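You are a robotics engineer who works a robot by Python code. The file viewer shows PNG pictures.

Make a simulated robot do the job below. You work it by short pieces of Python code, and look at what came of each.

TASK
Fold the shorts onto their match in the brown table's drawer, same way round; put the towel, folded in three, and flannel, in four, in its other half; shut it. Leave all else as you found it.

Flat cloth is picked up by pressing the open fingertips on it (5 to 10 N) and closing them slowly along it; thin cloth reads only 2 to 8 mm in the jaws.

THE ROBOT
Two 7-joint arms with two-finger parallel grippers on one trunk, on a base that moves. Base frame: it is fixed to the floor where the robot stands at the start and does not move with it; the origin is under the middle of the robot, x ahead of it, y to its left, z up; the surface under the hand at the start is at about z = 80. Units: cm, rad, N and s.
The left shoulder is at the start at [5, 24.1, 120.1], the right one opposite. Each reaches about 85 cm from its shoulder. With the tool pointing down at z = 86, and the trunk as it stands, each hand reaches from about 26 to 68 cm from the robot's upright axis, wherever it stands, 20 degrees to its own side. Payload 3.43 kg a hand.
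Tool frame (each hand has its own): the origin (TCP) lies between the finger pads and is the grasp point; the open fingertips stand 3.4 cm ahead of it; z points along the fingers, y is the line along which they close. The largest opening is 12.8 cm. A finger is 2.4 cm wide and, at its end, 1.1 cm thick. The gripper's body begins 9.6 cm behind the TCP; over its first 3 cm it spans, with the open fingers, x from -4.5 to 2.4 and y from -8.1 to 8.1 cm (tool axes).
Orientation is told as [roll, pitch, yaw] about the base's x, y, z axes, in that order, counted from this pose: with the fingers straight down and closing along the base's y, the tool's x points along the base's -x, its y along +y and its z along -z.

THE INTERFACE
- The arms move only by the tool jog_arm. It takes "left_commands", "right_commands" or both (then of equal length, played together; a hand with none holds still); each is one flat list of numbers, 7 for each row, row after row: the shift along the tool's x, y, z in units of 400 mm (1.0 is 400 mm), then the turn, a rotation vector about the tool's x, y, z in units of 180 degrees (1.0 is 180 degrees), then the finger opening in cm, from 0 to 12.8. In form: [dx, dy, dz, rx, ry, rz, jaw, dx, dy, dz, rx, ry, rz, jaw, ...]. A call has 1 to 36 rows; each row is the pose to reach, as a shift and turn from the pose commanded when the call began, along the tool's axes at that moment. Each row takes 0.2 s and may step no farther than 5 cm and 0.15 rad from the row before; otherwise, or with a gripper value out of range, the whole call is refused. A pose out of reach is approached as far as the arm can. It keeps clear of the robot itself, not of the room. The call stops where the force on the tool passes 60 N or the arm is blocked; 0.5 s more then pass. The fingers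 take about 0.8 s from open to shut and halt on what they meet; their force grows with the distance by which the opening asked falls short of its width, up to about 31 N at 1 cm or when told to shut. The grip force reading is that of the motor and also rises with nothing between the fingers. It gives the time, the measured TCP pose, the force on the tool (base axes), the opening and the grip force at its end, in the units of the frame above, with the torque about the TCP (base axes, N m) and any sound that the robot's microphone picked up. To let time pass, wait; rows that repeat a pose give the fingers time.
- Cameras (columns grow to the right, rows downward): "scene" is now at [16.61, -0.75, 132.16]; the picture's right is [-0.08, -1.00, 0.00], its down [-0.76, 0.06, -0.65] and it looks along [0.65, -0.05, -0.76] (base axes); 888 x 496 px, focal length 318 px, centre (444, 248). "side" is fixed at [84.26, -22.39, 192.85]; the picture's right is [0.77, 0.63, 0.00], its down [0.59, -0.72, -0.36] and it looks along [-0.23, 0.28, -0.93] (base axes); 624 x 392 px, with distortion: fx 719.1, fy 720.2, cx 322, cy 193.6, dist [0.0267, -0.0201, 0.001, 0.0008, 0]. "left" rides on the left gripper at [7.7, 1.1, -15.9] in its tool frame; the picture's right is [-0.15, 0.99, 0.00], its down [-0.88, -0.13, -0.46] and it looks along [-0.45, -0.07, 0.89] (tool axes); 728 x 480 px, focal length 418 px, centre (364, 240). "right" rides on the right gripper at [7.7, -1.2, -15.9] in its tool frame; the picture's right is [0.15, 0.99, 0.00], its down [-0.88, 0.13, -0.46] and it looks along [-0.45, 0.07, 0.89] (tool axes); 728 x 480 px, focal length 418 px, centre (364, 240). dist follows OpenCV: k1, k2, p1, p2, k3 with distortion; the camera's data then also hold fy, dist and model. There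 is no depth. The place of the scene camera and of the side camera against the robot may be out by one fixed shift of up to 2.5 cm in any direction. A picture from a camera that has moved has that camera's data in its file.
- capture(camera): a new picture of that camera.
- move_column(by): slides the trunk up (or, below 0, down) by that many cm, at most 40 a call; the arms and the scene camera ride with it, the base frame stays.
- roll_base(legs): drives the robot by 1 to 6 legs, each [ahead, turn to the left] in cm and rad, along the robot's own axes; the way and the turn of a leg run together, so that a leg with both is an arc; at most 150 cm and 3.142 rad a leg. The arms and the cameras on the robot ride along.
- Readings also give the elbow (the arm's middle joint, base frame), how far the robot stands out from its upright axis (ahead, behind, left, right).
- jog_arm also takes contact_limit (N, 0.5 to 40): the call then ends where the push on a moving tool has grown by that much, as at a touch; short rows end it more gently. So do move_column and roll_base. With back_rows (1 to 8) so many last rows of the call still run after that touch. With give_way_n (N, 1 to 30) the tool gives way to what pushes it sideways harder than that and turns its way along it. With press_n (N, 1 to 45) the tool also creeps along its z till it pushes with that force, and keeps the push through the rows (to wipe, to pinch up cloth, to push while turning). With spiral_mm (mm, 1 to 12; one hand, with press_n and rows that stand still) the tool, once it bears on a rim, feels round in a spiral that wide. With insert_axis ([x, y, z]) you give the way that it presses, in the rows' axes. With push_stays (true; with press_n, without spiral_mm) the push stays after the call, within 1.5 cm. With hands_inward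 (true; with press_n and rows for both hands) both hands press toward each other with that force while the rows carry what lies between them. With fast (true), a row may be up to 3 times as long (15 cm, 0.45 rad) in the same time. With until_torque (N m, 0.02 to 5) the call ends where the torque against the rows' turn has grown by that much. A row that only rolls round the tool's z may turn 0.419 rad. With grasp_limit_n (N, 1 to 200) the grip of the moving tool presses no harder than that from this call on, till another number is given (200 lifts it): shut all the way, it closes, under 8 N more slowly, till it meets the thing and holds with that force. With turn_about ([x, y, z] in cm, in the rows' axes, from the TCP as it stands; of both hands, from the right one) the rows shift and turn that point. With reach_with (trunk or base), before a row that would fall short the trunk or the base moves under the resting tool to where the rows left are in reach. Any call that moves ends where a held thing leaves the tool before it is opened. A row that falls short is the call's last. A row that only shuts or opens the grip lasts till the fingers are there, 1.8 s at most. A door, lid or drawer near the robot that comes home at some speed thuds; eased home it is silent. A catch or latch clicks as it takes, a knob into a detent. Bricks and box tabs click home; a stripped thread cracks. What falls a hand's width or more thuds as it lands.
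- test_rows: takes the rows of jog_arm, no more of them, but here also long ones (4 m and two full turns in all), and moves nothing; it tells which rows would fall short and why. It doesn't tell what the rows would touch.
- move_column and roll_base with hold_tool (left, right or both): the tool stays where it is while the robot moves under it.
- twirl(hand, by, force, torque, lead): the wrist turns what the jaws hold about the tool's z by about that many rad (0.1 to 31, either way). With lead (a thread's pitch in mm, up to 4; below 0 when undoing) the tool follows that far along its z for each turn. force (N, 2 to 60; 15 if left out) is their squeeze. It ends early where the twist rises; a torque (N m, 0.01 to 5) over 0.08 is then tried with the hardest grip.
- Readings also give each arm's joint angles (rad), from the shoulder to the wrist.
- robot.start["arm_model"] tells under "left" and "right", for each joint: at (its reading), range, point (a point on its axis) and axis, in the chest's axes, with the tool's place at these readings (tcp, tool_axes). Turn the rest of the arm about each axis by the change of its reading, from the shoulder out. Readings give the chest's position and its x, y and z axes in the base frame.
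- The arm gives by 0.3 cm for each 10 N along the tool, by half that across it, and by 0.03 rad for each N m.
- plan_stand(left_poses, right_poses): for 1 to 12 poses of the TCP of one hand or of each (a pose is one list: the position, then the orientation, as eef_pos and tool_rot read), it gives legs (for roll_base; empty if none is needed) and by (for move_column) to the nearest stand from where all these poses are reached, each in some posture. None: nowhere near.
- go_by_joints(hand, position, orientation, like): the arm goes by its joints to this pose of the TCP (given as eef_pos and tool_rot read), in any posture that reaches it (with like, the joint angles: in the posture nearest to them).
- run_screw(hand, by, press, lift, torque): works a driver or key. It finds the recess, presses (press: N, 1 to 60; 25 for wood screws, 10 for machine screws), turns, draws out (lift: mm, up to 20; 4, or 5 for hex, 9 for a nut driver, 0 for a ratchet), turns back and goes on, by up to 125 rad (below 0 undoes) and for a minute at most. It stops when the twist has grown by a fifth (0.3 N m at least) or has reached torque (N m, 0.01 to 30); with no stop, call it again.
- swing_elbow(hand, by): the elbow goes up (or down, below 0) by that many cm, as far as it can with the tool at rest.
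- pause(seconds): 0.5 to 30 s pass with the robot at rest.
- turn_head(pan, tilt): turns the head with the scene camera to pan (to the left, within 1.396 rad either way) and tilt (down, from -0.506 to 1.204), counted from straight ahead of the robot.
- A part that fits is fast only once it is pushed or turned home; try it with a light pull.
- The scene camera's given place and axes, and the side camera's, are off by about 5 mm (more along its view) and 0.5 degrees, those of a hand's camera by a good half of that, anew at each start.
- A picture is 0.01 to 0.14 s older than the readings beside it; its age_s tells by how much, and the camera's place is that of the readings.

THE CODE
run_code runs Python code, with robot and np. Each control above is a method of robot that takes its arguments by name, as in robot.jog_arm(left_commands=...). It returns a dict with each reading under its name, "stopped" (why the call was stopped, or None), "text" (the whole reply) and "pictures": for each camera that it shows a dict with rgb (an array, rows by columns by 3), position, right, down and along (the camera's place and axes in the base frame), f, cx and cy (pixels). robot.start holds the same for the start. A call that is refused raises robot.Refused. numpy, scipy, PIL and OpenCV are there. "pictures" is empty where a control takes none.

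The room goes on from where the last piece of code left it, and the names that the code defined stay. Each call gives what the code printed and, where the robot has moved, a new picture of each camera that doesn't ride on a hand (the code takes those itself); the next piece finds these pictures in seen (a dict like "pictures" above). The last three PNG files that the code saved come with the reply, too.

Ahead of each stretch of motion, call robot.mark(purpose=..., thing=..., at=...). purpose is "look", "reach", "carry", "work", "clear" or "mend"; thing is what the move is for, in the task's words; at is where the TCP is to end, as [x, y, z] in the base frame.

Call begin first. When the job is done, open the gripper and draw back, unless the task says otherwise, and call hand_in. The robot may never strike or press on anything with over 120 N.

Request:
begin()

```text
The code runs in /workdir/runs/start0.
t: 0.0
left_eef_pos: [47.81, 16.29, 104.22]
left_tool_rot: [0.0, 0.0, 0.0]
left_contact_force: [0.0, 0.0, 0.0]
left_torque: [0.0, 0.0, 0.0]
left_finger_gap: 12.8
left_grip_force: 0.2
left_joint angles: [1.716, 0.634, -1.527, 1.656, 1.7, -1.689, 1.033]
left_elbow: [30.9, 40.8, 124.0]
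right_eef_pos: [56.64, -22.58, 91.25]
right_tool_rot: [0.0, 0.0, 0.0]
right_contact_force: [0.0, 0.0, 0.0]
right_torque: [0.0, 0.0, 0.0]
right_finger_gap: 12.8
right_grip_force: 0.1
right_joint angles: [0.934, 0.274, -0.471, 1.243, 0.597, -2.007, 0.37]
right_elbow: [30.2, -31.6, 103.7]
trunk travel left (down, up): [-37.3, 2.8]
robot x, y, heading: [-0.21, 0.16, 0.0]
stands out: [61.0, 28.0, 47.0, 38.0]
chest position: [0.0, 0.0, 120.14]
chest axes: [[1.0, 0.0, 0.0], [0.0, 1.0, 0.0], [0.0, 0.0, 1.0]]
head pan, tilt: [-0.079, 0.859]
at 0 s; pictures: scene, side
```

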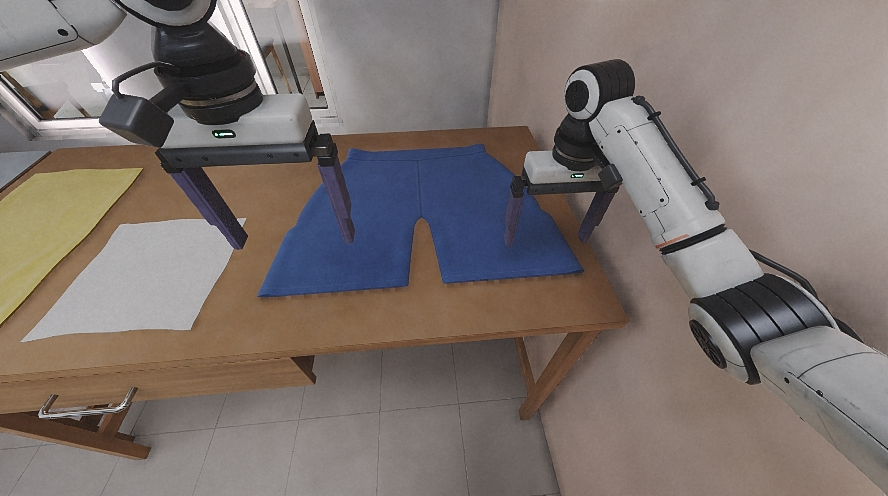

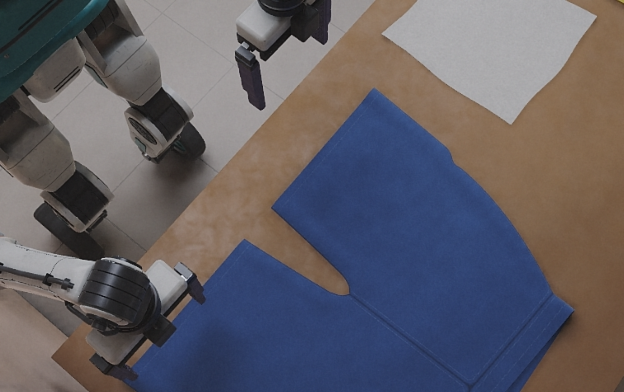

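```python
import pprint
s=robot.start
for k,v in s.items():
    if k=='pictures':
        for c,p in v.items():
            print(c,{kk:(vv if kk!='rgb' else vv.shape) for kk,vv in p.items()})
    else:
        print(k,':'); pprint.pprint(v,width=200)
print([m for m in dir(robot) if not m.startswith('_')])
```

```text
stopped :
None
text :
('t: 0.0\n'
 'left_eef_pos: [47.81, 16.29, 104.22]\n'
 'left_tool_rot: [0.0, 0.0, 0.0]\n'
 'left_contact_force: [0.0, 0.0, 0.0]\n'
 'left_torque: [0.0, 0.0, 0.0]\n'
 'left_finger_gap: 12.8\n'
 'left_grip_force: 0.2\n'
 'left_joint angles: [1.716, 0.634, -1.527, 1.656, 1.7, -1.689, 1.033]\n'
 'left_elbow: [30.9, 40.8, 124.0]\n'
 'right_eef_pos: [56.64, -22.58, 91.25]\n'
 'right_tool_rot: [0.0, 0.0, 0.0]\n'
 'right_contact_force: [0.0, 0.0, 0.0]\n'
 'right_torque: [0.0, 0.0, 0.0]\n'
 'right_finger_gap: 12.8\n'
 'right_grip_force: 0.1\n'
 'right_joint angles: [0.934, 0.274, -0.471, 1.243, 0.597, -2.007, 0.37]\n'
 'right_elbow: [30.2, -31.6, 103.7]\n'
 'trunk travel left (down, up): [-37.3, 2.8]\n'
 'robot x, y, heading: [-0.21, 0.16, 0.0]\n'
 'stands out: [61.0, 28.0, 47.0, 38.0]\n'
 'chest position: [0.0, 0.0, 120.14]\n'
 'chest axes: [[1.0, 0.0, 0.0], [0.0, 1.0, 0.0], [0.0, 0.0, 1.0]]\n'
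 'head pan, tilt: [-0.079, 0.859]')
t :
0.0
left_eef_pos :
[47.81, 16.29, 104.22]
left_tool_rot :
[0.0, 0.0, 0.0]
left_contact_force :
[0.0, 0.0, 0.0]
left_torque :
[0.0, 0.0, 0.0]
left_finger_gap :
12.8
left_grip_force :
0.2
left_joint angles :
[1.716, 0.634, -1.527, 1.656, 1.7, -1.689, 1.033]
left_elbow :
[30.9, 40.8, 124.0]
right_eef_pos :
[56.64, -22.58, 91.25]
right_tool_rot :
[0.0, 0.0, 0.0]
right_contact_force :
[0.0, 0.0, 0.0]
right_torque :
[0.0, 0.0, 0.0]
right_finger_gap :
12.8
right_grip_force :
0.1
right_joint angles :
[0.934, 0.274, -0.471, 1.243, 0.597, -2.007, 0.37]
right_elbow :
[30.2, -31.6, 103.7]
trunk travel left (down, up) :
[-37.3, 2.8]
robot x, y, heading :
[-0.21, 0.16, 0.0]
stands out :
[61.0, 28.0, 47.0, 38.0]
chest position :
[0.0, 0.0, 120.14]
chest axes :
[[1.0, 0.0, 0.0], [0.0, 1.0, 0.0], [0.0, 0.0, 1.0]]
head pan, tilt :
[-0.079, 0.859]
scene {'position': array([ 16.61,  -0.75, 132.16]), 'right': array([-0.0781, -0.9969,  0.    ]), 'down': array([-0.7552,  0.0591, -0.6528]), 'along': array([ 0.6508, -0.051 , -0.7575]), 'f': 318.3, 'cx': 444.0, 'cy': 248.0, 'age_s': 0.024, 'rgb': (496, 888, 3)}
right {'position': array([ 49.02, -23.69, 107.13]), 'right': array([-0.148 ,  0.989 ,  0.0012]), 'down': array([0.8804, 0.1313, 0.4557]), 'along': array([ 0.4505,  0.0684, -0.8902]), 'f': 418.4, 'cx': 364.0, 'cy': 240.0, 'age_s': 0.025, 'rgb': (480, 728, 3)}
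left {'position': array([ 40.19,  17.42, 120.15]), 'right': array([1.459e-01, 9.893e-01, 9.000e-04]), 'down': array([ 0.8807, -0.1303,  0.4554]), 'along': array([ 0.4507, -0.0655, -0.8903]), 'f': 418.4, 'cx': 364.0, 'cy': 240.0, 'age_s': 0.024, 'rgb': (480, 728, 3)}
side {'position': array([ 84.26, -22.39, 192.85]), 'right': array([0.7749, 0.6321, 0.    ]), 'down': array([ 0.5903, -0.7237, -0.3576]), 'along': array([-0.226 ,  0.2771, -0.9339]), 'f': 719.1, 'cx': 322.0, 'cy': 193.6, 'fy': 720.2, 'dist': array([ 0.0267, -0.0201,  0.001 ,  0.0008,  0.    ]), 'model': 'radial', 'age_s': 0.106, 'rgb': (392, 624, 3)}
arm_model :
{'left': {'at': [1.71618, 0.63286, -1.52716, 1.65632, 1.6996, -1.68965, 1.03341],
          'axis': [[0.0, -1.0, 0.0], [-0.1449, 0.0, 0.9894], [-0.7979, -0.5914, -0.1168], [0.1702, -0.0351, -0.9848], [-0.508, 0.8532, -0.1182], [-0.8593, -0.5115, 0.0002], [0.0003, -0.0002, 1.0]],
          'point': [[5.0, 17.68, 0.0], [5.0, 24.12, 0.0], [12.42, 29.61, 1.09], [30.89, 40.84, 3.88], [37.46, 33.69, 5.27], [47.82, 16.28, 7.68], [47.82, 16.28, 2.18]],
          'range': [[-1.15192, 2.96706], [-0.40143, 2.56563], [-2.56563, 2.56563], [0.03491, 2.51327], [-2.86234, 2.86234], [-2.00713, 2.00713], [-3.00197, 3.00197]],
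          'slides': [False, False, False, False, False, False, False],
          'tcp': [47.81, 16.29, -15.92],
          'tool_axes': [[-1.0, 0.0005, 0.0003], [0.0005, 1.0, 0.0002], [-0.0003, 0.0002, -1.0]]},
 'right': {'at': [0.93305, 0.27332, -0.47194, 1.24215, 0.5962, -2.008, 0.36931],
           'axis': [[0.0, -1.0, 0.0], [-0.5954, 0.0, -0.8034], [0.7736, -0.27, -0.5733], [0.0775, -0.8576, 0.5084], [0.8449, 0.3272, 0.4232], [0.3613, -0.9325, -0.0003], [-0.0003, 0.0002, -1.0]],
           'point': [[5.0, -17.67, 0.0], [5.0, -24.11, 0.0], [12.19, -26.63, -5.33], [30.24, -31.61, -16.49], [39.41, -29.26, -13.92], [56.65, -22.59, -5.29], [56.64, -22.59, -10.79]],
           'range': [[-1.15192, 2.96706], [-0.40143, 2.56563], [-2.56563, 2.56563], [0.03491, 2.51327], [-2.86234, 2.86234], [-2.00713, 2.00713], [-3.00197, 3.00197]],
           'slides': [False, False, False, False, False, False, False],
           'tcp': [56.64, -22.58, -28.89],
           'tool_axes': [[-1.0, -0.0003, 0.0003], [-0.0003, 1.0, 0.0002], [-0.0003, 0.0002, -1.0]]}}
['Refused', 'start']
at 0 s; pictures: none, as the robot has not moved
```

```python
import cv2, os
from PIL import Image
from scipy.spatial.transform import Rotation as Rot
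np.set_printoptions(precision=2,suppress=True,linewidth=160)
def ray(p,u,v):
    fx=p['f']; fy=p.get('fy',fx)
    if 'dist' in p and p['dist'] is not None:
        K=np.array([[fx,0,p['cx']],[0,fy,p['cy']],[0,0,1.]])
        x,y=cv2.undistortPoints(np.array([[[u,v]]],float),K,np.array(p['dist']))[0,0]
    else:
        x=(u-p['cx'])/fx; y=(v-p['cy'])/fy
    d=np.array(p['along'])+x*np.array(p['right'])+y*np.array(p['down'])
    return np.array(p['position'],float),d
def px2z(p,u,v,z):
    o,d=ray(p,u,v); return o+d*(z-o[2])/d[2]
def proj(p,X):
    X=np.asarray(X,float); d=X-np.array(p['position'])
    zz=d@np.array(p['along']); x=(d@np.array(p['right']))/zz; y=(d@np.array(p['down']))/zz
    if 'dist' in p and p['dist'] is not None:
        k1,k2,p1,p2,k3=p['dist']; r2=x*x+y*y; k=1+k1*r2+k2*r2*r2+k3*r2**3
        x,y=x*k+2*p1*x*y+p2*(r2+2*x*x), y*k+p1*(r2+2*y*y)+2*p2*x*y
    return np.stack([p['cx']+p['f']*x,p['cy']+p.get('fy',p['f'])*y],-1),zz
def tri(obs):
    A=np.zeros((3,3)); b=np.zeros(3)
    rs=[]
    for p,u,v in obs:
        o,d=ray(p,u,v); d=d/np.linalg.norm(d); M=np.eye(3)-np.outer(d,d); A+=M; b+=M@o; rs.append((o,M))
    X=np.linalg.solve(A,b)
    return X,[float(np.linalg.norm(M@(X-o))) for o,M in rs]
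def save(p,name,scale=1,box=None):
    im=p['rgb'] if isinstance(p,dict) else p
    if box: im=im[box[1]:box[3],box[0]:box[2]]
    if scale!=1: im=cv2.resize(im,None,fx=scale,fy=scale,interpolation=cv2.INTER_CUBIC)
    Image.fromarray(im).save(name)
def cap(c):
    r=robot.capture(camera=c); return r['pictures'][c]
P0=robot.start['pictures']
save(P0['left'],'l.png'); save(P0['right'],'r.png'); save(P0['scene'],'s.png',2)
print(os.getcwd())
```

```text
/workdir/runs/start0
at 0 s; pictures: l.png, r.png, s.png
```

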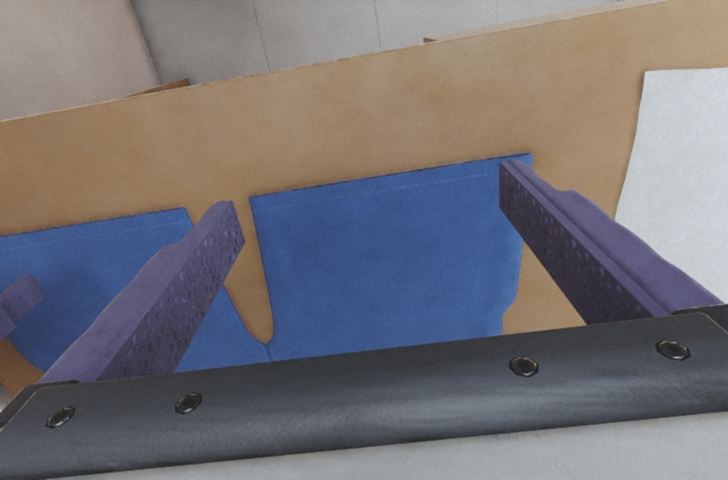

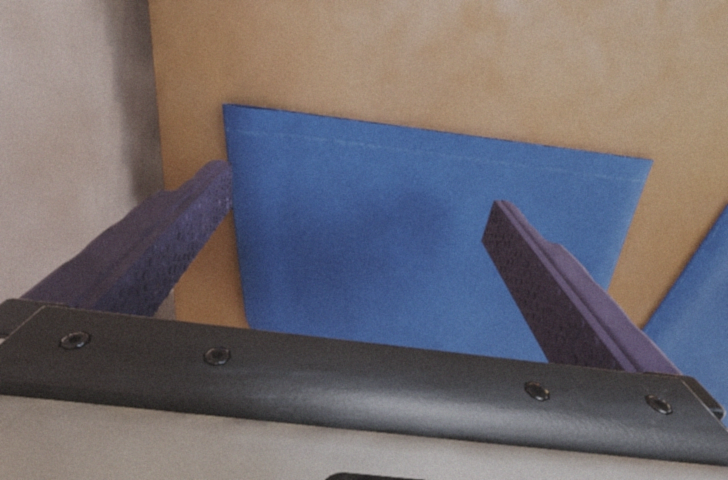

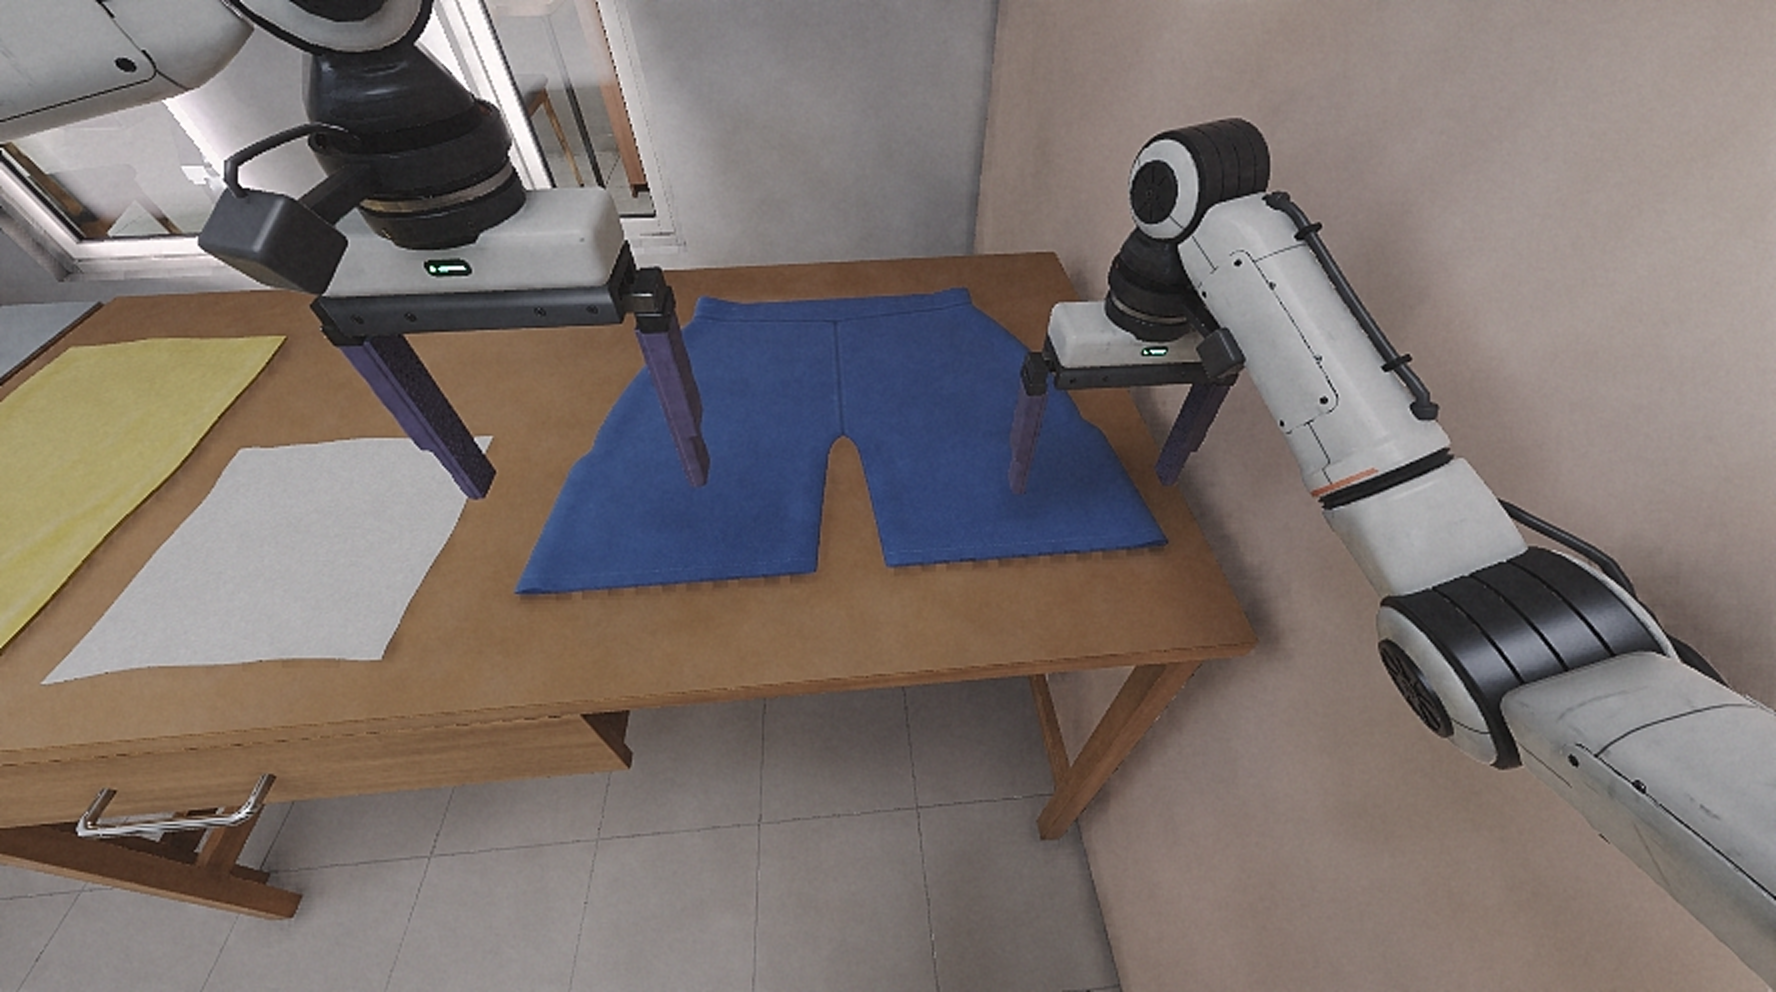

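```python
def ortho(p,z,xr,yr,s=6,grid=10):
    # top view: x up, y left
    xs=np.arange(xr[1],xr[0],-1/s); ys=np.arange(yr[1],yr[0],-1/s)
    X,Y=np.meshgrid(xs,ys,indexing='ij')
    pts=np.stack([X,Y,np.full_like(X,z)],-1)
    uv,zz=proj(p,pts)
    uv[zz<1]=-10
    im=cv2.remap(p['rgb'],uv[...,0].astype(np.float32),uv[...,1].astype(np.float32),cv2.INTER_CUBIC)
    im=im.copy()
    if grid:
        ov=im.copy()
        for x in np.arange(np.ceil(xr[0]/grid)*grid,xr[1],grid):
            r=int(round((xr[1]-x)*s)); cv2.line(ov,(0,r),(im.shape[1],r),(255,255,255),1)
        for y in np.arange(np.ceil(yr[0]/grid)*grid,yr[1],grid):
            c=int(round((yr[1]-y)*s)); cv2.line(ov,(c,0),(c,im.shape[0]),(255,255,255),1)
        im=cv2.addWeighted(im,0.75,ov,0.25,0)
        for x in np.arange(np.ceil(xr[0]/grid)*grid,xr[1],grid):
            r=int(round((xr[1]-x)*s)); cv2.putText(im,'%g'%x,(2,r-2),0,0.4,(255,40,40),1)
        for y in np.arange(np.ceil(yr[0]/grid)*grid,yr[1],grid):
            c=int(round((yr[1]-y)*s)); cv2.putText(im,'%g'%y,(c+2,12),0,0.4,(255,40,40),1)
    return im
S,D,L,R_=P0['scene'],P0['side'],P0['left'],P0['right']
print('left inner hem', tri([(S,408,286),(D,272,208),(L,250,197)]))
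print('right inner hem LR', tri([(L,186,208),(R_,653,160)]))
print('right inner hem', tri([(S,444,283),(D,245,239),(L,186,208),(R_,653,160)]))
for nm,obs in dict(li=[(S,408,286),(D,272,208),(L,250,197)],ri=[(S,444,283),(D,245,239),(L,186,208),(R_,653,160)],lo=[(S,257.5,296.5),(D,374,88),(L,531,153)],ro=[(S,584,271),(R_,223,104)],cr=[(S,421,217),(D,348,294),(L,267,344)],wl=[(S,350,148),(D,574,311)],fl=[(S,191.5,329.5),(D,382,34),(L,645,71)]).items():
    print(nm,[px2z(p,u,v,80.3)[:2] for p,u,v in obs])
save(ortho(S,80,(30,130),(-50,130),6),'o1.png'); save(ortho(D,80,(30,130),(-50,60),6),'o2.png')
```

```text
left inner hem (array([52.69,  3.71, 80.44]), [0.7028566851402029, 0.4388146300262926, 1.0322690902934064])
right inner hem LR (array([54.12, -3.34, 79.81]), [0.06774300291361587, 0.06774300291359393])
right inner hem (array([53.23, -3.34, 80.09]), [0.8315749911125742, 0.9937646944287943, 0.8576092759284865, 0.8085693288213213])
li [array([51.96,  3.52]), array([52.2 ,  3.76]), array([53.81,  3.75])]
ri [array([52.12, -3.53]), array([52.28, -3.11]), array([54.02, -3.09]), array([53.96, -3.73])]
lo [array([51.8 , 32.06]), array([51.51, 32.37]), array([53.38, 31.85])]
ro [array([ 52.82, -32.02]), array([ 54.55, -31.63])]
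cr [array([71.17,  0.39]), array([71.01,  0.39]), array([72.78,  0.64])]
wl [array([102.15,  20.36]), array([100.15,  20.75])]
fl [array([45.74, 41.59]), array([45.79, 42.13]), array([47.35, 41.6 ])]
at 0 s; pictures: o1.png, o2.png
```

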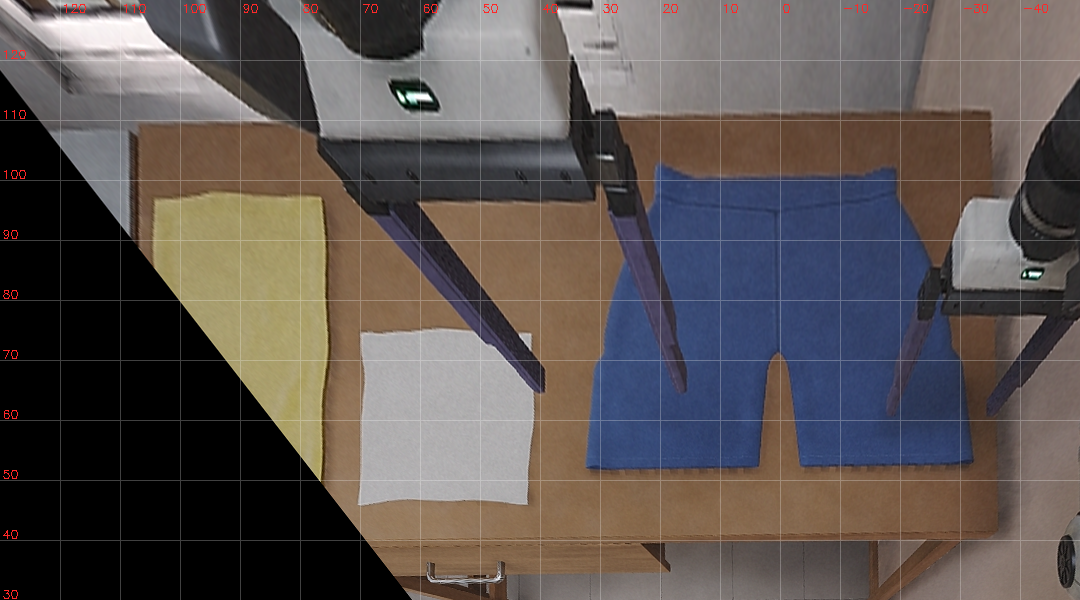

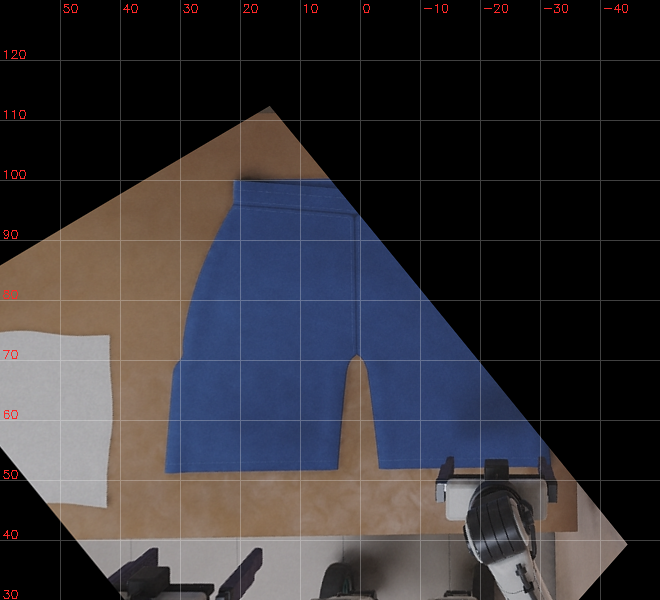

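```python
robot.mark(purpose="look",thing="the brown table's drawer and the towel",at=[47.8,16.3,104.2])
r=robot.turn_head(pan=0.85,tilt=0.9)
print(r['text'])
S1=cap('scene'); save(S1,'s.png',2)
print({k:v for k,v in S1.items() if k!='rgb'})
```

```text
t: 1.6
left_eef_pos: [47.81, 16.29, 104.22]
left_tool_rot: [0.0, 0.0, 0.0]
left_contact_force: [0.0, 0.0, 0.0]
left_torque: [0.01, 0.0, 0.0]
left_finger_gap: 12.8
left_grip_force: 0.0
left_joint angles: [1.716, 0.634, -1.527, 1.656, 1.7, -1.689, 1.033]
left_elbow: [30.9, 40.8, 124.0]
right_eef_pos: [56.64, -22.58, 91.25]
right_tool_rot: [0.0, 0.0, 0.0]
right_contact_force: [0.0, 0.0, 0.0]
right_torque: [0.0, -0.02, 0.0]
right_finger_gap: 12.8
right_grip_force: 0.0
right_joint angles: [0.934, 0.274, -0.471, 1.243, 0.597, -2.007, 0.37]
right_elbow: [30.2, -31.6, 103.7]
trunk travel left (down, up): [-37.3, 2.8]
robot x, y, heading: [-0.21, 0.16, 0.0]
stands out: [61.0, 28.0, 47.0, 38.0]
chest position: [0.0, 0.0, 120.14]
chest axes: [[1.0, 0.0, 0.0], [0.0, 1.0, 0.0], [0.0, 0.0, 1.0]]
head pan, tilt: [0.848, 0.899]
{'position': array([ 13.18,   7.  , 131.79]), 'right': array([ 0.75, -0.66,  0.  ]), 'down': array([-0.52, -0.59, -0.62]), 'along': array([ 0.41,  0.47, -0.78]), 'f': 318.3, 'cx': 444.0, 'cy': 248.0, 'age_s': 0.046}
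at 2 s; pictures: scene, side, s.png
```

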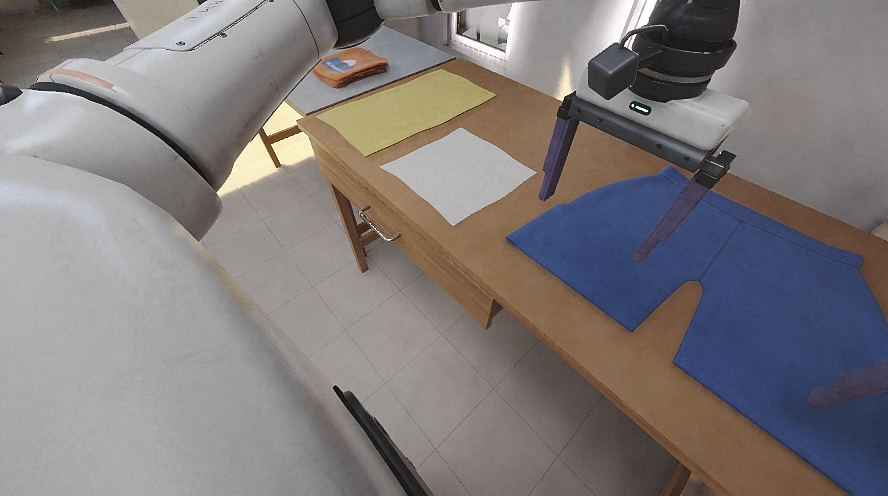

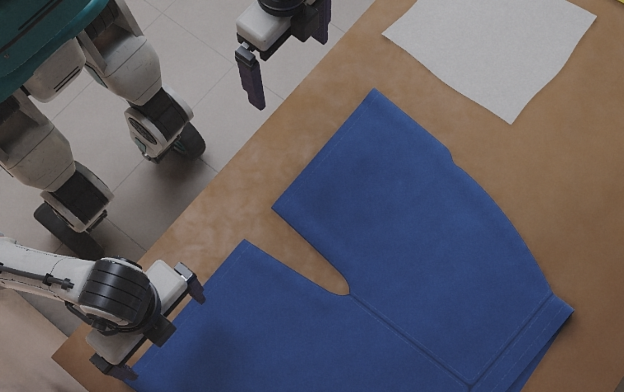

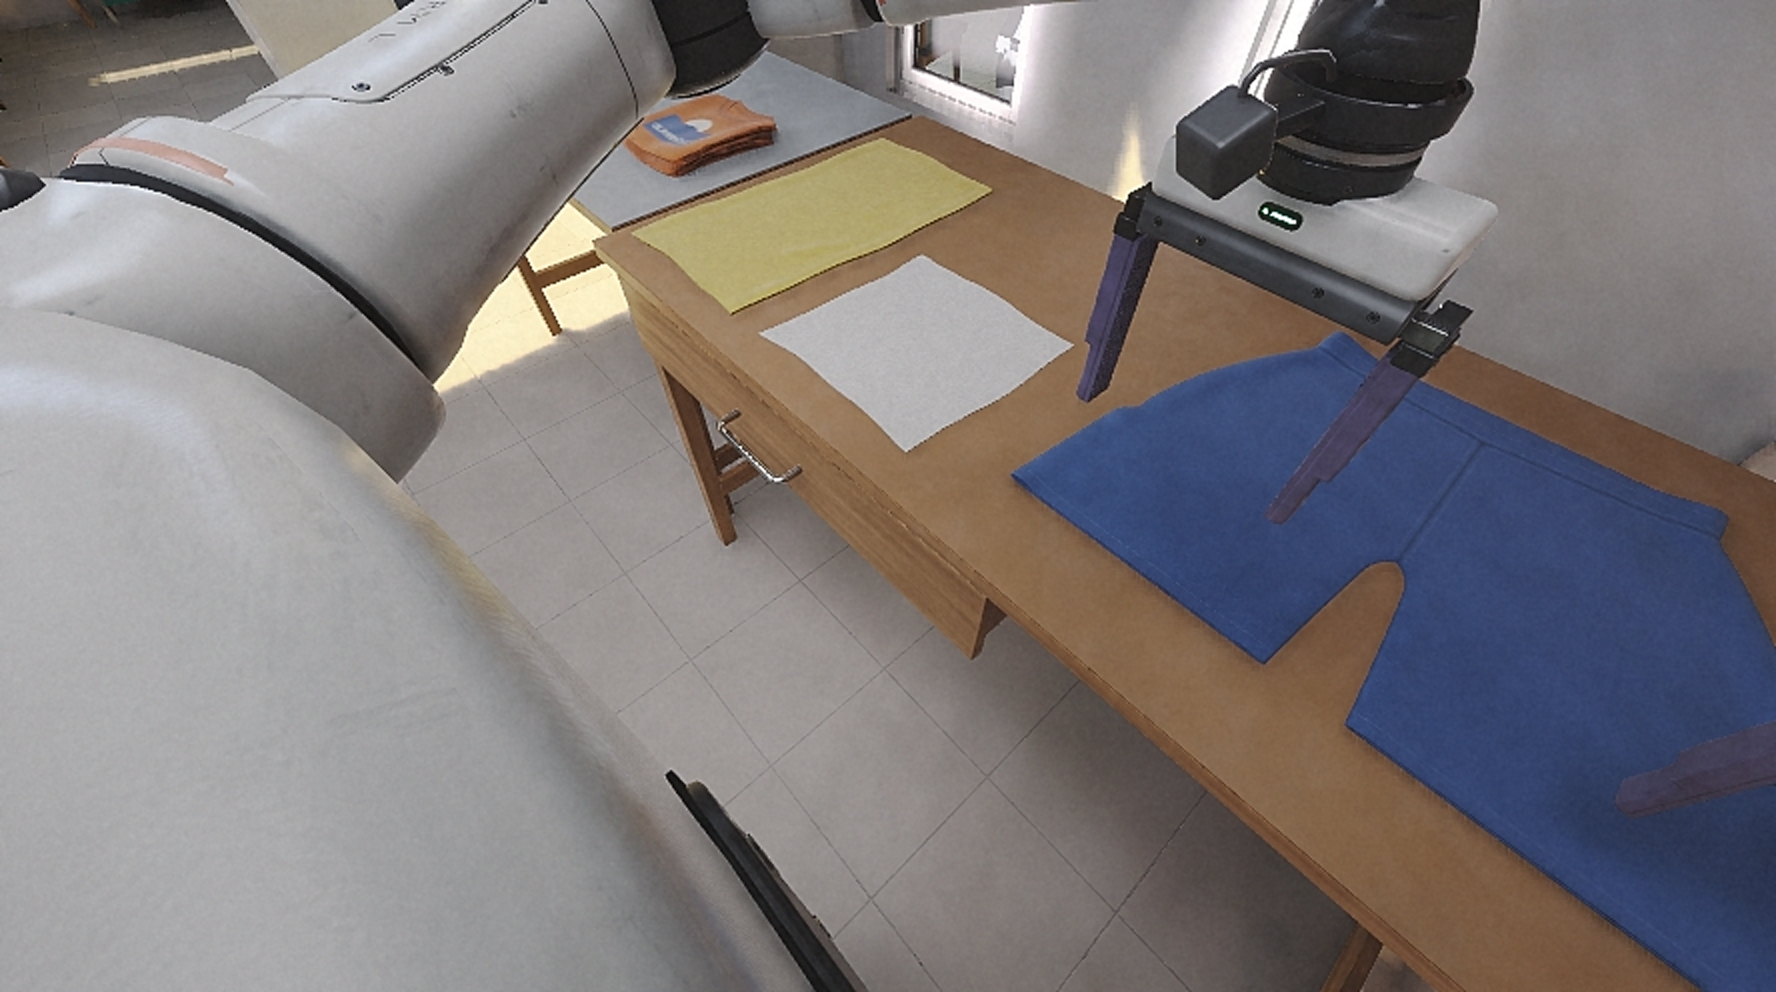

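```python
def sh(p,d=(1.75,0,0)):
    q=dict(p); q['position']=np.array(p['position'],float)+np.array(d); return q
S0c,S1c,Dc=sh(S),sh(S1),sh(D)
def px2x(p,u,v,x):
    o,d=ray(p,u,v); return o+d*(x-o[0])/d[0]
print('handle root R',tri([(S0c,135,389),(S1c,399,235)]))
print('handle root L',tri([(S0c,54,396),(S1c,368,206.5)]))
print('handle corner R',tri([(S0c,122,409),(S1c,388,240)]))
print('handle corner L',tri([(S0c,42,415),(S1c,361,213)]))
print('front BR',tri([(S0c,315.5,384),(S1c,486,329)]))
for nm,(u,v) in dict(t_nl=(316,116.5),t_nr=(365.5,156.5),t_fr=(496,95),t_fl=(441,69),f_nl=(379.5,166.5),f_nr=(453,225.5),f_fr=(537.5,172.5),f_fl=(461,127.5),tabNL=(296,121),tabFL=(458,57.5)).items():
    print(nm,px2z(S1c,u,v,80.1))
print('leg foot',px2z(S1c,365,272,0),px2z(S0c,524,420,0),px2z(S0c,147,459,0))
print('wall',px2z(S0c,541,420,0),px2z(S0c,561,495,0))
print('drawer front', px2x(S1c,486,329,42),px2x(S1c,330,182,41),px2x(S1c,494,300,42))
save(ortho(S1c,80,(20,125),(-45,150),6),'o1.png'); save(S1,'a.png',5,(280,100,520,340))
save(ortho(S1c,0,(-60,125),(-60,200),4,20),'o2.png')
```

```text
handle root R (array([40.38, 52.39, 73.06]), [0.11930500732202337, 0.11930500732202158])
handle root L (array([40.32, 66.11, 72.79]), [0.16658936389539256, 0.16658936389539153])
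handle corner R (array([36.91, 51.91, 74.15]), [0.004672727892315981, 0.004672727892306548])
handle corner L (array([35.62, 60.12, 78.  ]), [0.14123608836249146, 0.14123608836247514])
front BR (array([40.69, 22.64, 67.8 ]), [0.004360770908724752, 0.00436077090872118])
t_nl [ 46.78 102.88  80.1 ]
t_nr [47.07 75.35 80.1 ]
t_fr [98.6  75.48 80.1 ]
t_fl [ 98.   102.89  80.1 ]
f_nl [47.45 69.27 80.1 ]
f_nr [47.77 41.25 80.1 ]
f_fr [76.35 40.5  80.1 ]
f_fl [76.11 68.74 80.1 ]
tabNL [ 40.99 104.52  80.1 ]
tabFL [109.95 106.37  80.1 ]
leg foot [ 44.54 100.18   0.  ] [ 44.91 -32.84   0.  ] [ 43.13 101.22   0.  ]
wall [ 44.42 -39.18   0.  ] [ 22.13 -39.6    0.  ]
drawer front [42.   23.44 64.53] [41.   92.95 63.71] [42.   23.24 77.97]
at 2 s; pictures: o1.png, a.png, o2.png
```

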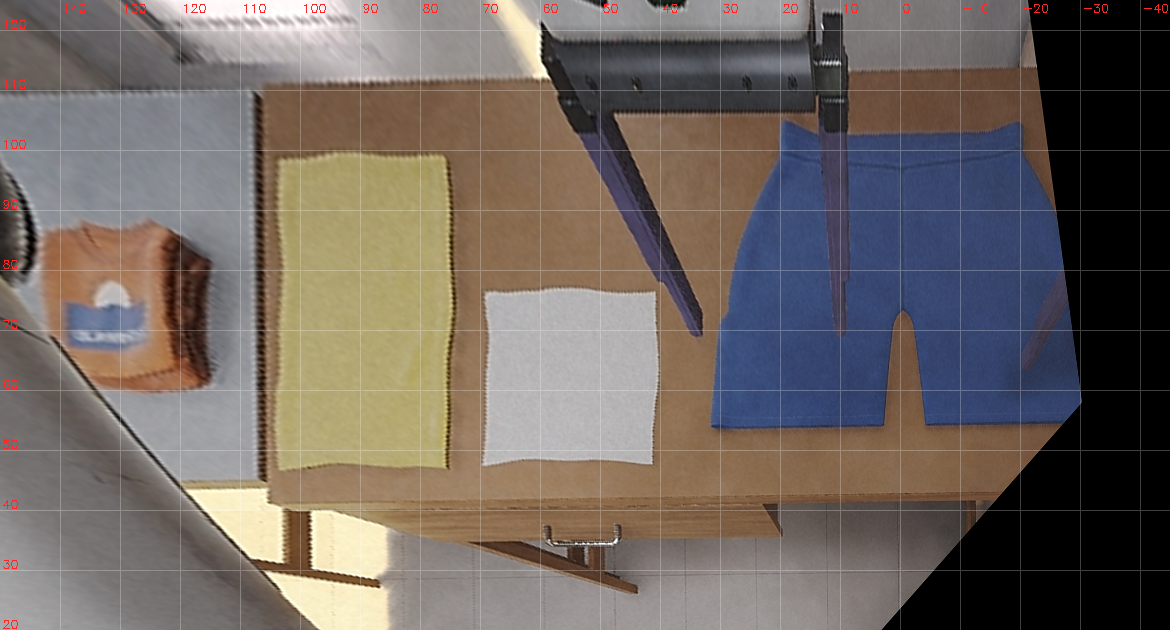

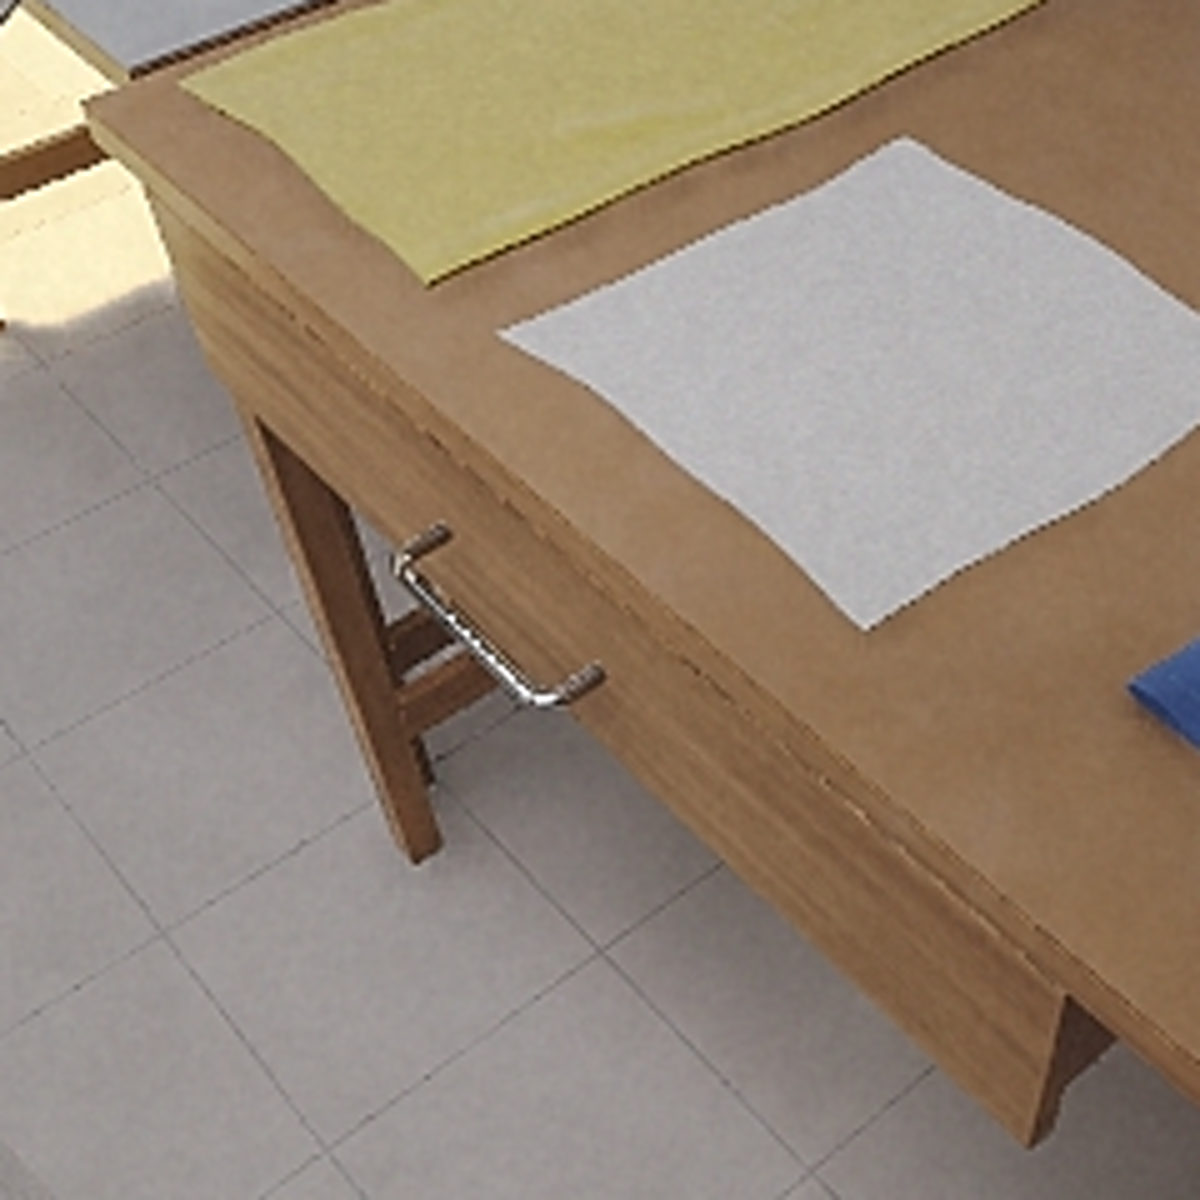

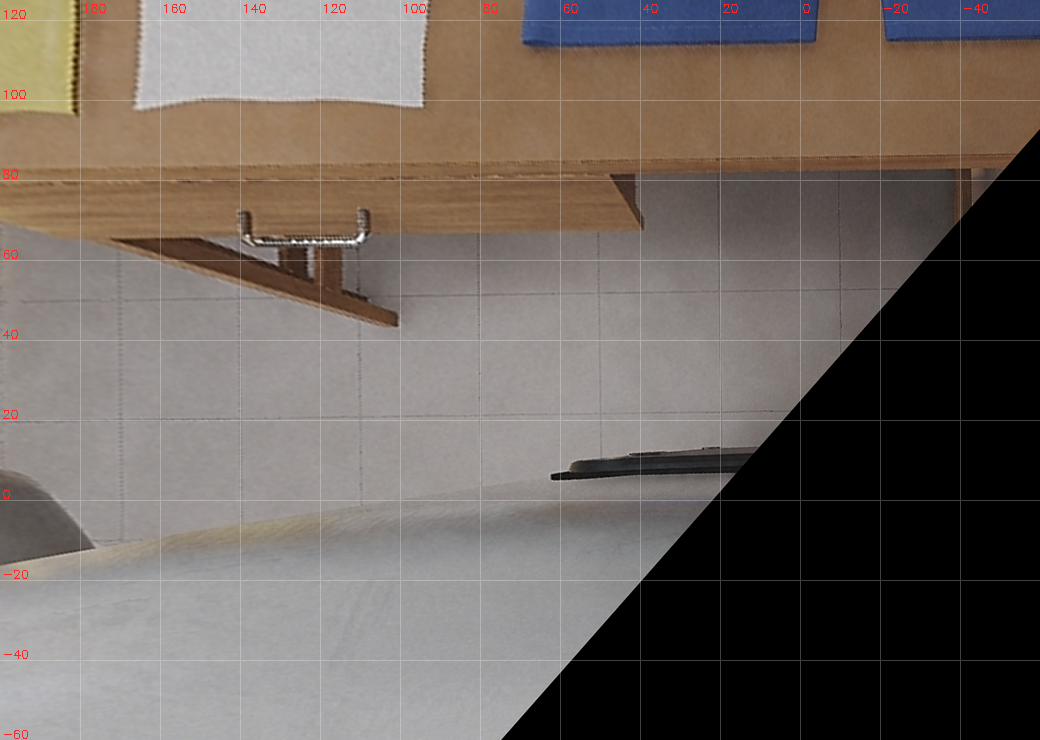

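```python
im=D['rgb'].astype(float)[0:290,0:260]
im=(255*(im/255)**0.6).clip(0,255).astype(np.uint8)
save(im,'a.png',4)
AM=robot.start['arm_model']
def fk(side,q,all=False):
    m=AM[side]; Rm=np.eye(3); t=np.zeros(3); pts=[];axs=[]
    for i in range(7):
        a=np.array(m['axis'][i]);a=a/np.linalg.norm(a); p=np.array(m['point'][i])
        pts.append(Rm@p+t); axs.append(Rm@a)
        Ri=Rot.from_rotvec(a*(q[i]-m['at'][i])).as_matrix()
        t=Rm@(p-Ri@p)+t; Rm=Rm@Ri
    tcp=Rm@np.array(m['tcp'])+t; T=Rm@np.array(m['tool_axes']).T
    return (tcp,T,np.array(pts),np.array(axs)) if all else (tcp,T)
for sd in('left','right'):
    print(sd,fk(sd,np.zeros(7),True))
```

```text
left (array([  4.99,  24.11, -84.6 ]), array([[-1.,  0.,  0.],
       [ 0.,  1., -0.],
       [-0., -0., -1.]]), array([[  5.  ,  17.68,   0.  ],
       [  5.  ,  24.12,   0.  ],
       [  5.  ,  24.11,  -9.29],
       [  7.  ,  24.11, -31.  ],
       [  4.99,  24.11, -40.6 ],
       [  4.99,  24.1 , -61.  ],
       [  4.99,  24.1 , -66.5 ]]), array([[ 0., -1.,  0.],
       [ 1.,  0.,  0.],
       [ 0.,  0.,  1.],
       [-0., -1.,  0.],
       [-0.,  0.,  1.],
       [-0., -1.,  0.],
       [-0.,  0.,  1.]]))
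right (array([  5.01, -24.12, -84.61]), array([[-1., -0.,  0.],
       [-0.,  1., -0.],
       [-0., -0., -1.]]), array([[  5.  , -17.67,   0.  ],
       [  5.  , -24.11,   0.  ],
       [  5.  , -24.12,  -9.3 ],
       [  7.  , -24.12, -31.  ],
       [  5.01, -24.12, -40.61],
       [  5.01, -24.13, -61.01],
       [  5.  , -24.12, -66.51]]), array([[ 0., -1.,  0.],
       [-1.,  0.,  0.],
       [-0., -0., -1.],
       [-0., -1.,  0.],
       [ 0., -0., -1.],
       [ 0., -1.,  0.],
       [ 0., -0., -1.]]))
at 2 s; pictures: a.png
```

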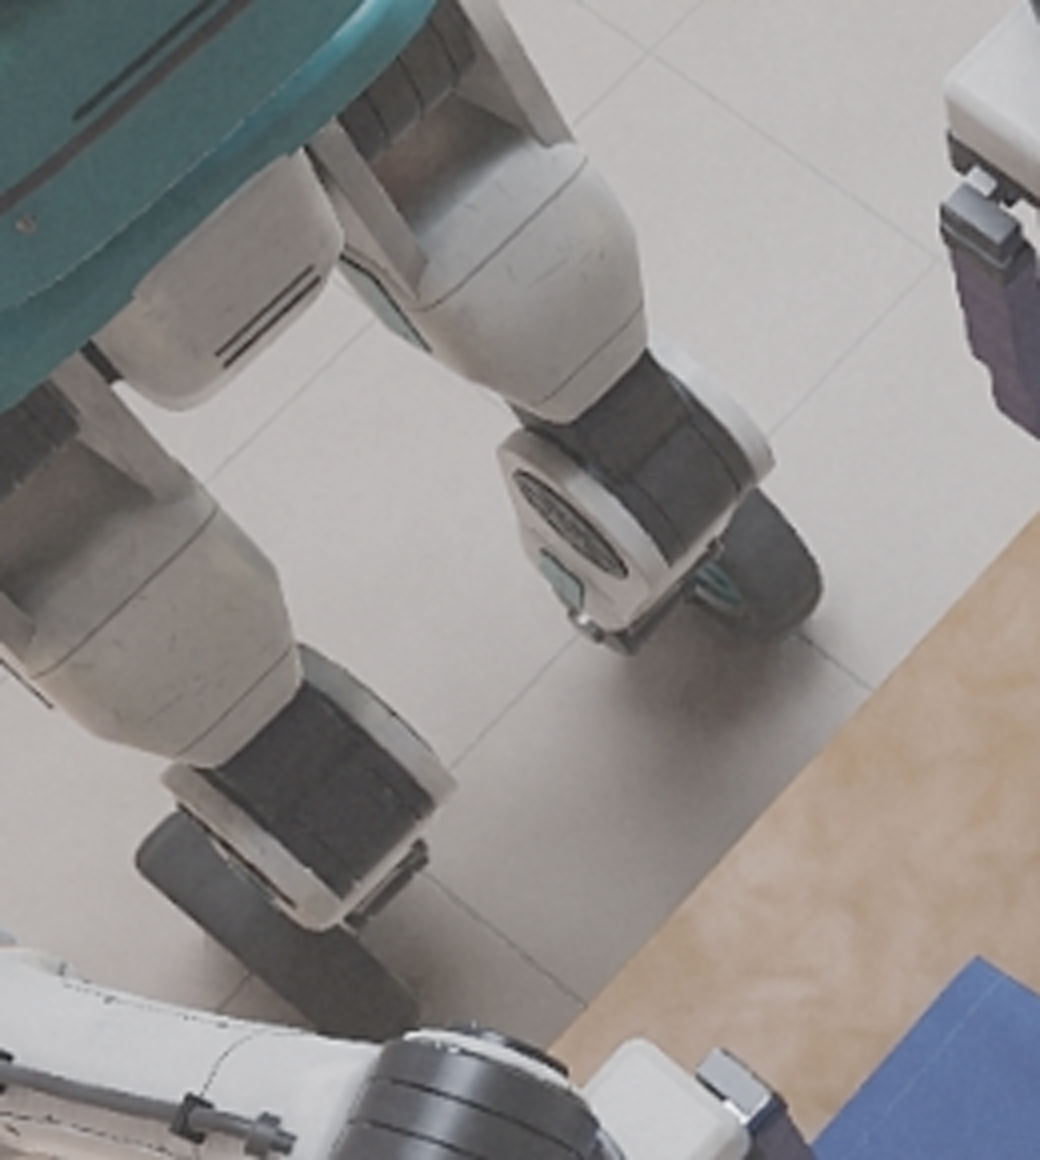

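```python
def sym(pl,pr,cam=Dc,y0=0.16):
    o1,d1=ray(cam,*pl); o2,d2=ray(cam,*pr)
    o2=o2*[1,-1,1]+[0,2*y0,0]; d2=d2*[1,-1,1]
    t=np.linalg.lstsq(np.stack([d1,-d2],1),o2-o1,rcond=None)[0]
    return o1+d1*t[0], np.linalg.norm(o1+d1*t[0]-o2-d2*t[1])
print('knee outer front',sym((775/4,462/4),(325/4,930/4)))
print('knee inner front',sym((668/4,590/4),(456/4,785/4)))
print('thigh seam outer',sym((587/4,160/4),(30/4,680/4)))
print('thigh seam inner',sym((425/4,308/4),(217/4,510/4)))
print('thigh low outer',sym((650/4,350/4),(212/4,765/4)))
print('wheel', px2z(Dc,790/4,560/4,12), px2z(Dc,140/4,855/4,12),px2z(Dc,400/4,1020/4,12))
print('pelvis',sym((343/4,245/4),(185/4,408/4)))
print('chest',sym((300/4,148/4),(135/4,297/4)))
```

```text
knee outer front (array([14.04, 18.44, 42.38]), np.float64(0.3898806122689957))
knee inner front (array([15.81,  8.13, 44.36]), np.float64(0.7983814954177278))
thigh seam outer (array([ 5.04, 19.18, 64.31]), np.float64(0.2694953929990923))
thigh seam inner (array([ 5.61,  7.36, 65.6 ]), np.float64(0.16715387220335853))
thigh low outer (array([ 9.26, 16.18, 53.29]), np.float64(0.5573864269162092))
wheel [ 5.47 21.77 12.  ] [-13.25 -21.34  12.  ] [  8.25 -18.48  12.  ]
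pelvis (array([ 4.95,  5.53, 73.21]), np.float64(0.5239644113100581))
chest (array([ 8.09,  4.97, 85.16]), np.float64(0.03627425036613966))
at 2 s; pictures: none, as the robot has not moved
```

```python
from scipy.interpolate import PchipInterpolator
from scipy.spatial.transform import Slerp
R0=np.diag([-1.,1,-1])
def rpy2R(r): return Rot.from_euler('xyz',r).as_matrix()@R0
def R2rpy(R): return Rot.from_matrix(R@R0).as_euler('xyz')
def Rx(a): return Rot.from_euler('x',a,degrees=True).as_matrix()
def Ry(a): return Rot.from_euler('y',a,degrees=True).as_matrix()
def Rz(a): return Rot.from_euler('z',a,degrees=True).as_matrix()
ST=dict(r); JAW={'left':12.8,'right':12.8}
def upd(r,show=True):
    for k,v in r.items():
        if k not in('pictures','text'): ST[k]=v
    if show:
        print('t',ST['t'],'stopped',r.get('stopped'),'base',ST['robot x, y, heading'],'chest',ST['chest position'],'out',ST['stands out'])
        for s_ in('left','right'):
            print(' ',s_,ST[s_+'_eef_pos'],ST[s_+'_tool_rot'],'F',ST[s_+'_contact_force'],'gap',ST[s_+'_finger_gap'],'gf',ST[s_+'_grip_force'],'el',ST[s_+'_elbow'],'q',ST[s_+'_joint angles'])
        known=('t:','left_','right_','trunk travel','robot x','stands out','chest ','head pan')
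        ex=[l for l in r['text'].split('\n') if not l.startswith(known)]
        if ex: print('  >>',' | '.join(ex))
    return r
def pose(s_): return np.array(ST[s_+'_eef_pos'],float), rpy2R(ST[s_+'_tool_rot'])
def torows(s_,poses):
    p0,Rr=pose(s_); out=[]
    for p,R,j in poses:
        out+=list(Rr.T@(np.array(p)-p0)/40)+list(Rot.from_matrix(Rr.T@R).as_rotvec()/np.pi)+[float(np.clip(j,0,12.8))]
    return [float(x) for x in out]
def mkpaths(W,v=4.0,w=0.125,ease=True,n=None):
    # W: {hand:[(p,R,jaw),...]} equal numbers of waypoints; gives smooth row poses
    full={}
    for s_,wp in W.items():
        p0,Rr=pose(s_); L_=[(p0,Rr,JAW[s_])]
        for (p,R,j) in wp:
            L_.append((np.array(p,float) if p is not None else L_[-1][0],R if R is not None else L_[-1][1],j if j is not None else L_[-1][2]))
        full[s_]=L_
    m=len(next(iter(full.values())))
    c=[max(max(np.linalg.norm(L_[i+1][0]-L_[i][0])/v,Rot.from_matrix(L_[i][1].T@L_[i+1][1]).magnitude()/w,0.3) for L_ in full.values()) for i in range(m-1)]
    T=np.r_[0,np.cumsum(c)]
    N=n or max(2,int(np.ceil(T[-1]+(1.5 if ease else 0))))
    while True:
        if ease:
            k=np.arange(N)+0.5; sp=np.minimum(1,np.minimum((k+0.3)/2,(N-k+0.1)/2.5)); u=np.cumsum(sp)/sp.sum()*T[-1]
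        else: u=np.arange(1,N+1)/N*T[-1]
        u=np.minimum(u,T[-1]); out={}; ok=True
        for s_,L_ in full.items():
            P=PchipInterpolator(T,np.array([l[0] for l in L_]))(u)
            Rs=Slerp(T,Rot.from_matrix(np.array([l[1] for l in L_])))(u).as_matrix()
            J=np.interp(u,T,[l[2] for l in L_])
            out[s_]=list(zip(P,Rs,J))
            PP=np.vstack([L_[0][0],P]); RR=[L_[0][1]]+list(Rs)
            if np.linalg.norm(np.diff(PP,axis=0),axis=1).max()>4.9 or max(Rot.from_matrix(a.T@b).magnitude() for a,b in zip(RR,RR[1:]))>0.147: ok=False
        if ok: return out
        N+=1
def play(out,show=True,**kw):
    N=len(next(iter(out.values()))); r=None
    nch=int(np.ceil(N/36)); sz=int(np.ceil(N/nch))
    for i in range(0,N,sz):
        a={s_+'_commands':torows(s_,ps[i:i+sz]) for s_,ps in out.items()}
        r=upd(robot.jog_arm(**a,**kw),show and (i+sz>=N))
        for s_,ps in out.items(): JAW[s_]=float(ps[min(i+sz,N)-1][2])
        if r['stopped']:
            if not(show and i+sz>=N): upd(r,True)
            break
    return r
def go(left=None,right=None,v=4.0,w=0.125,ease=True,n=None,hold=0,show=True,**kw):
    W={s_:x for s_,x in(('left',left),('right',right)) if x}
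    out=mkpaths(W,v,w,ease,n)
    for s_ in out: out[s_]+= [out[s_][-1]]*hold
    return play(out,show,**kw)
def test(left=None,right=None):
    a={}
    for s_,x in(('left',left),('right',right)):
        if x: a[s_+'_commands']=torows(s_,[(p,R,j if j is not None else JAW[s_]) for p,R,j in x])
    try:
        t=robot.test_rows(**a); return t['text']
    except robot.Refused as e: return 'refused '+str(e)
for a in (20,35,50,65):
    Rh=Ry(-(90-a))@Rz(90)@R0; z=Rh[:,2]; h=np.array([37,59.5,71.5])
    print(a,test(left=[([34,45,95],Ry(-(90-a)/2)@Rz(50)@R0,6),(h-z*10,Rh,5),(h,Rh,5)]+[(h-[d,0,0],Rh,0) for d in(10,20,25,30,35)]))
```

```text
20 every row is in reach
35 every row is in reach
50 every row is in reach
65 every row is in reach
at 2 s; pictures: scene, side
```

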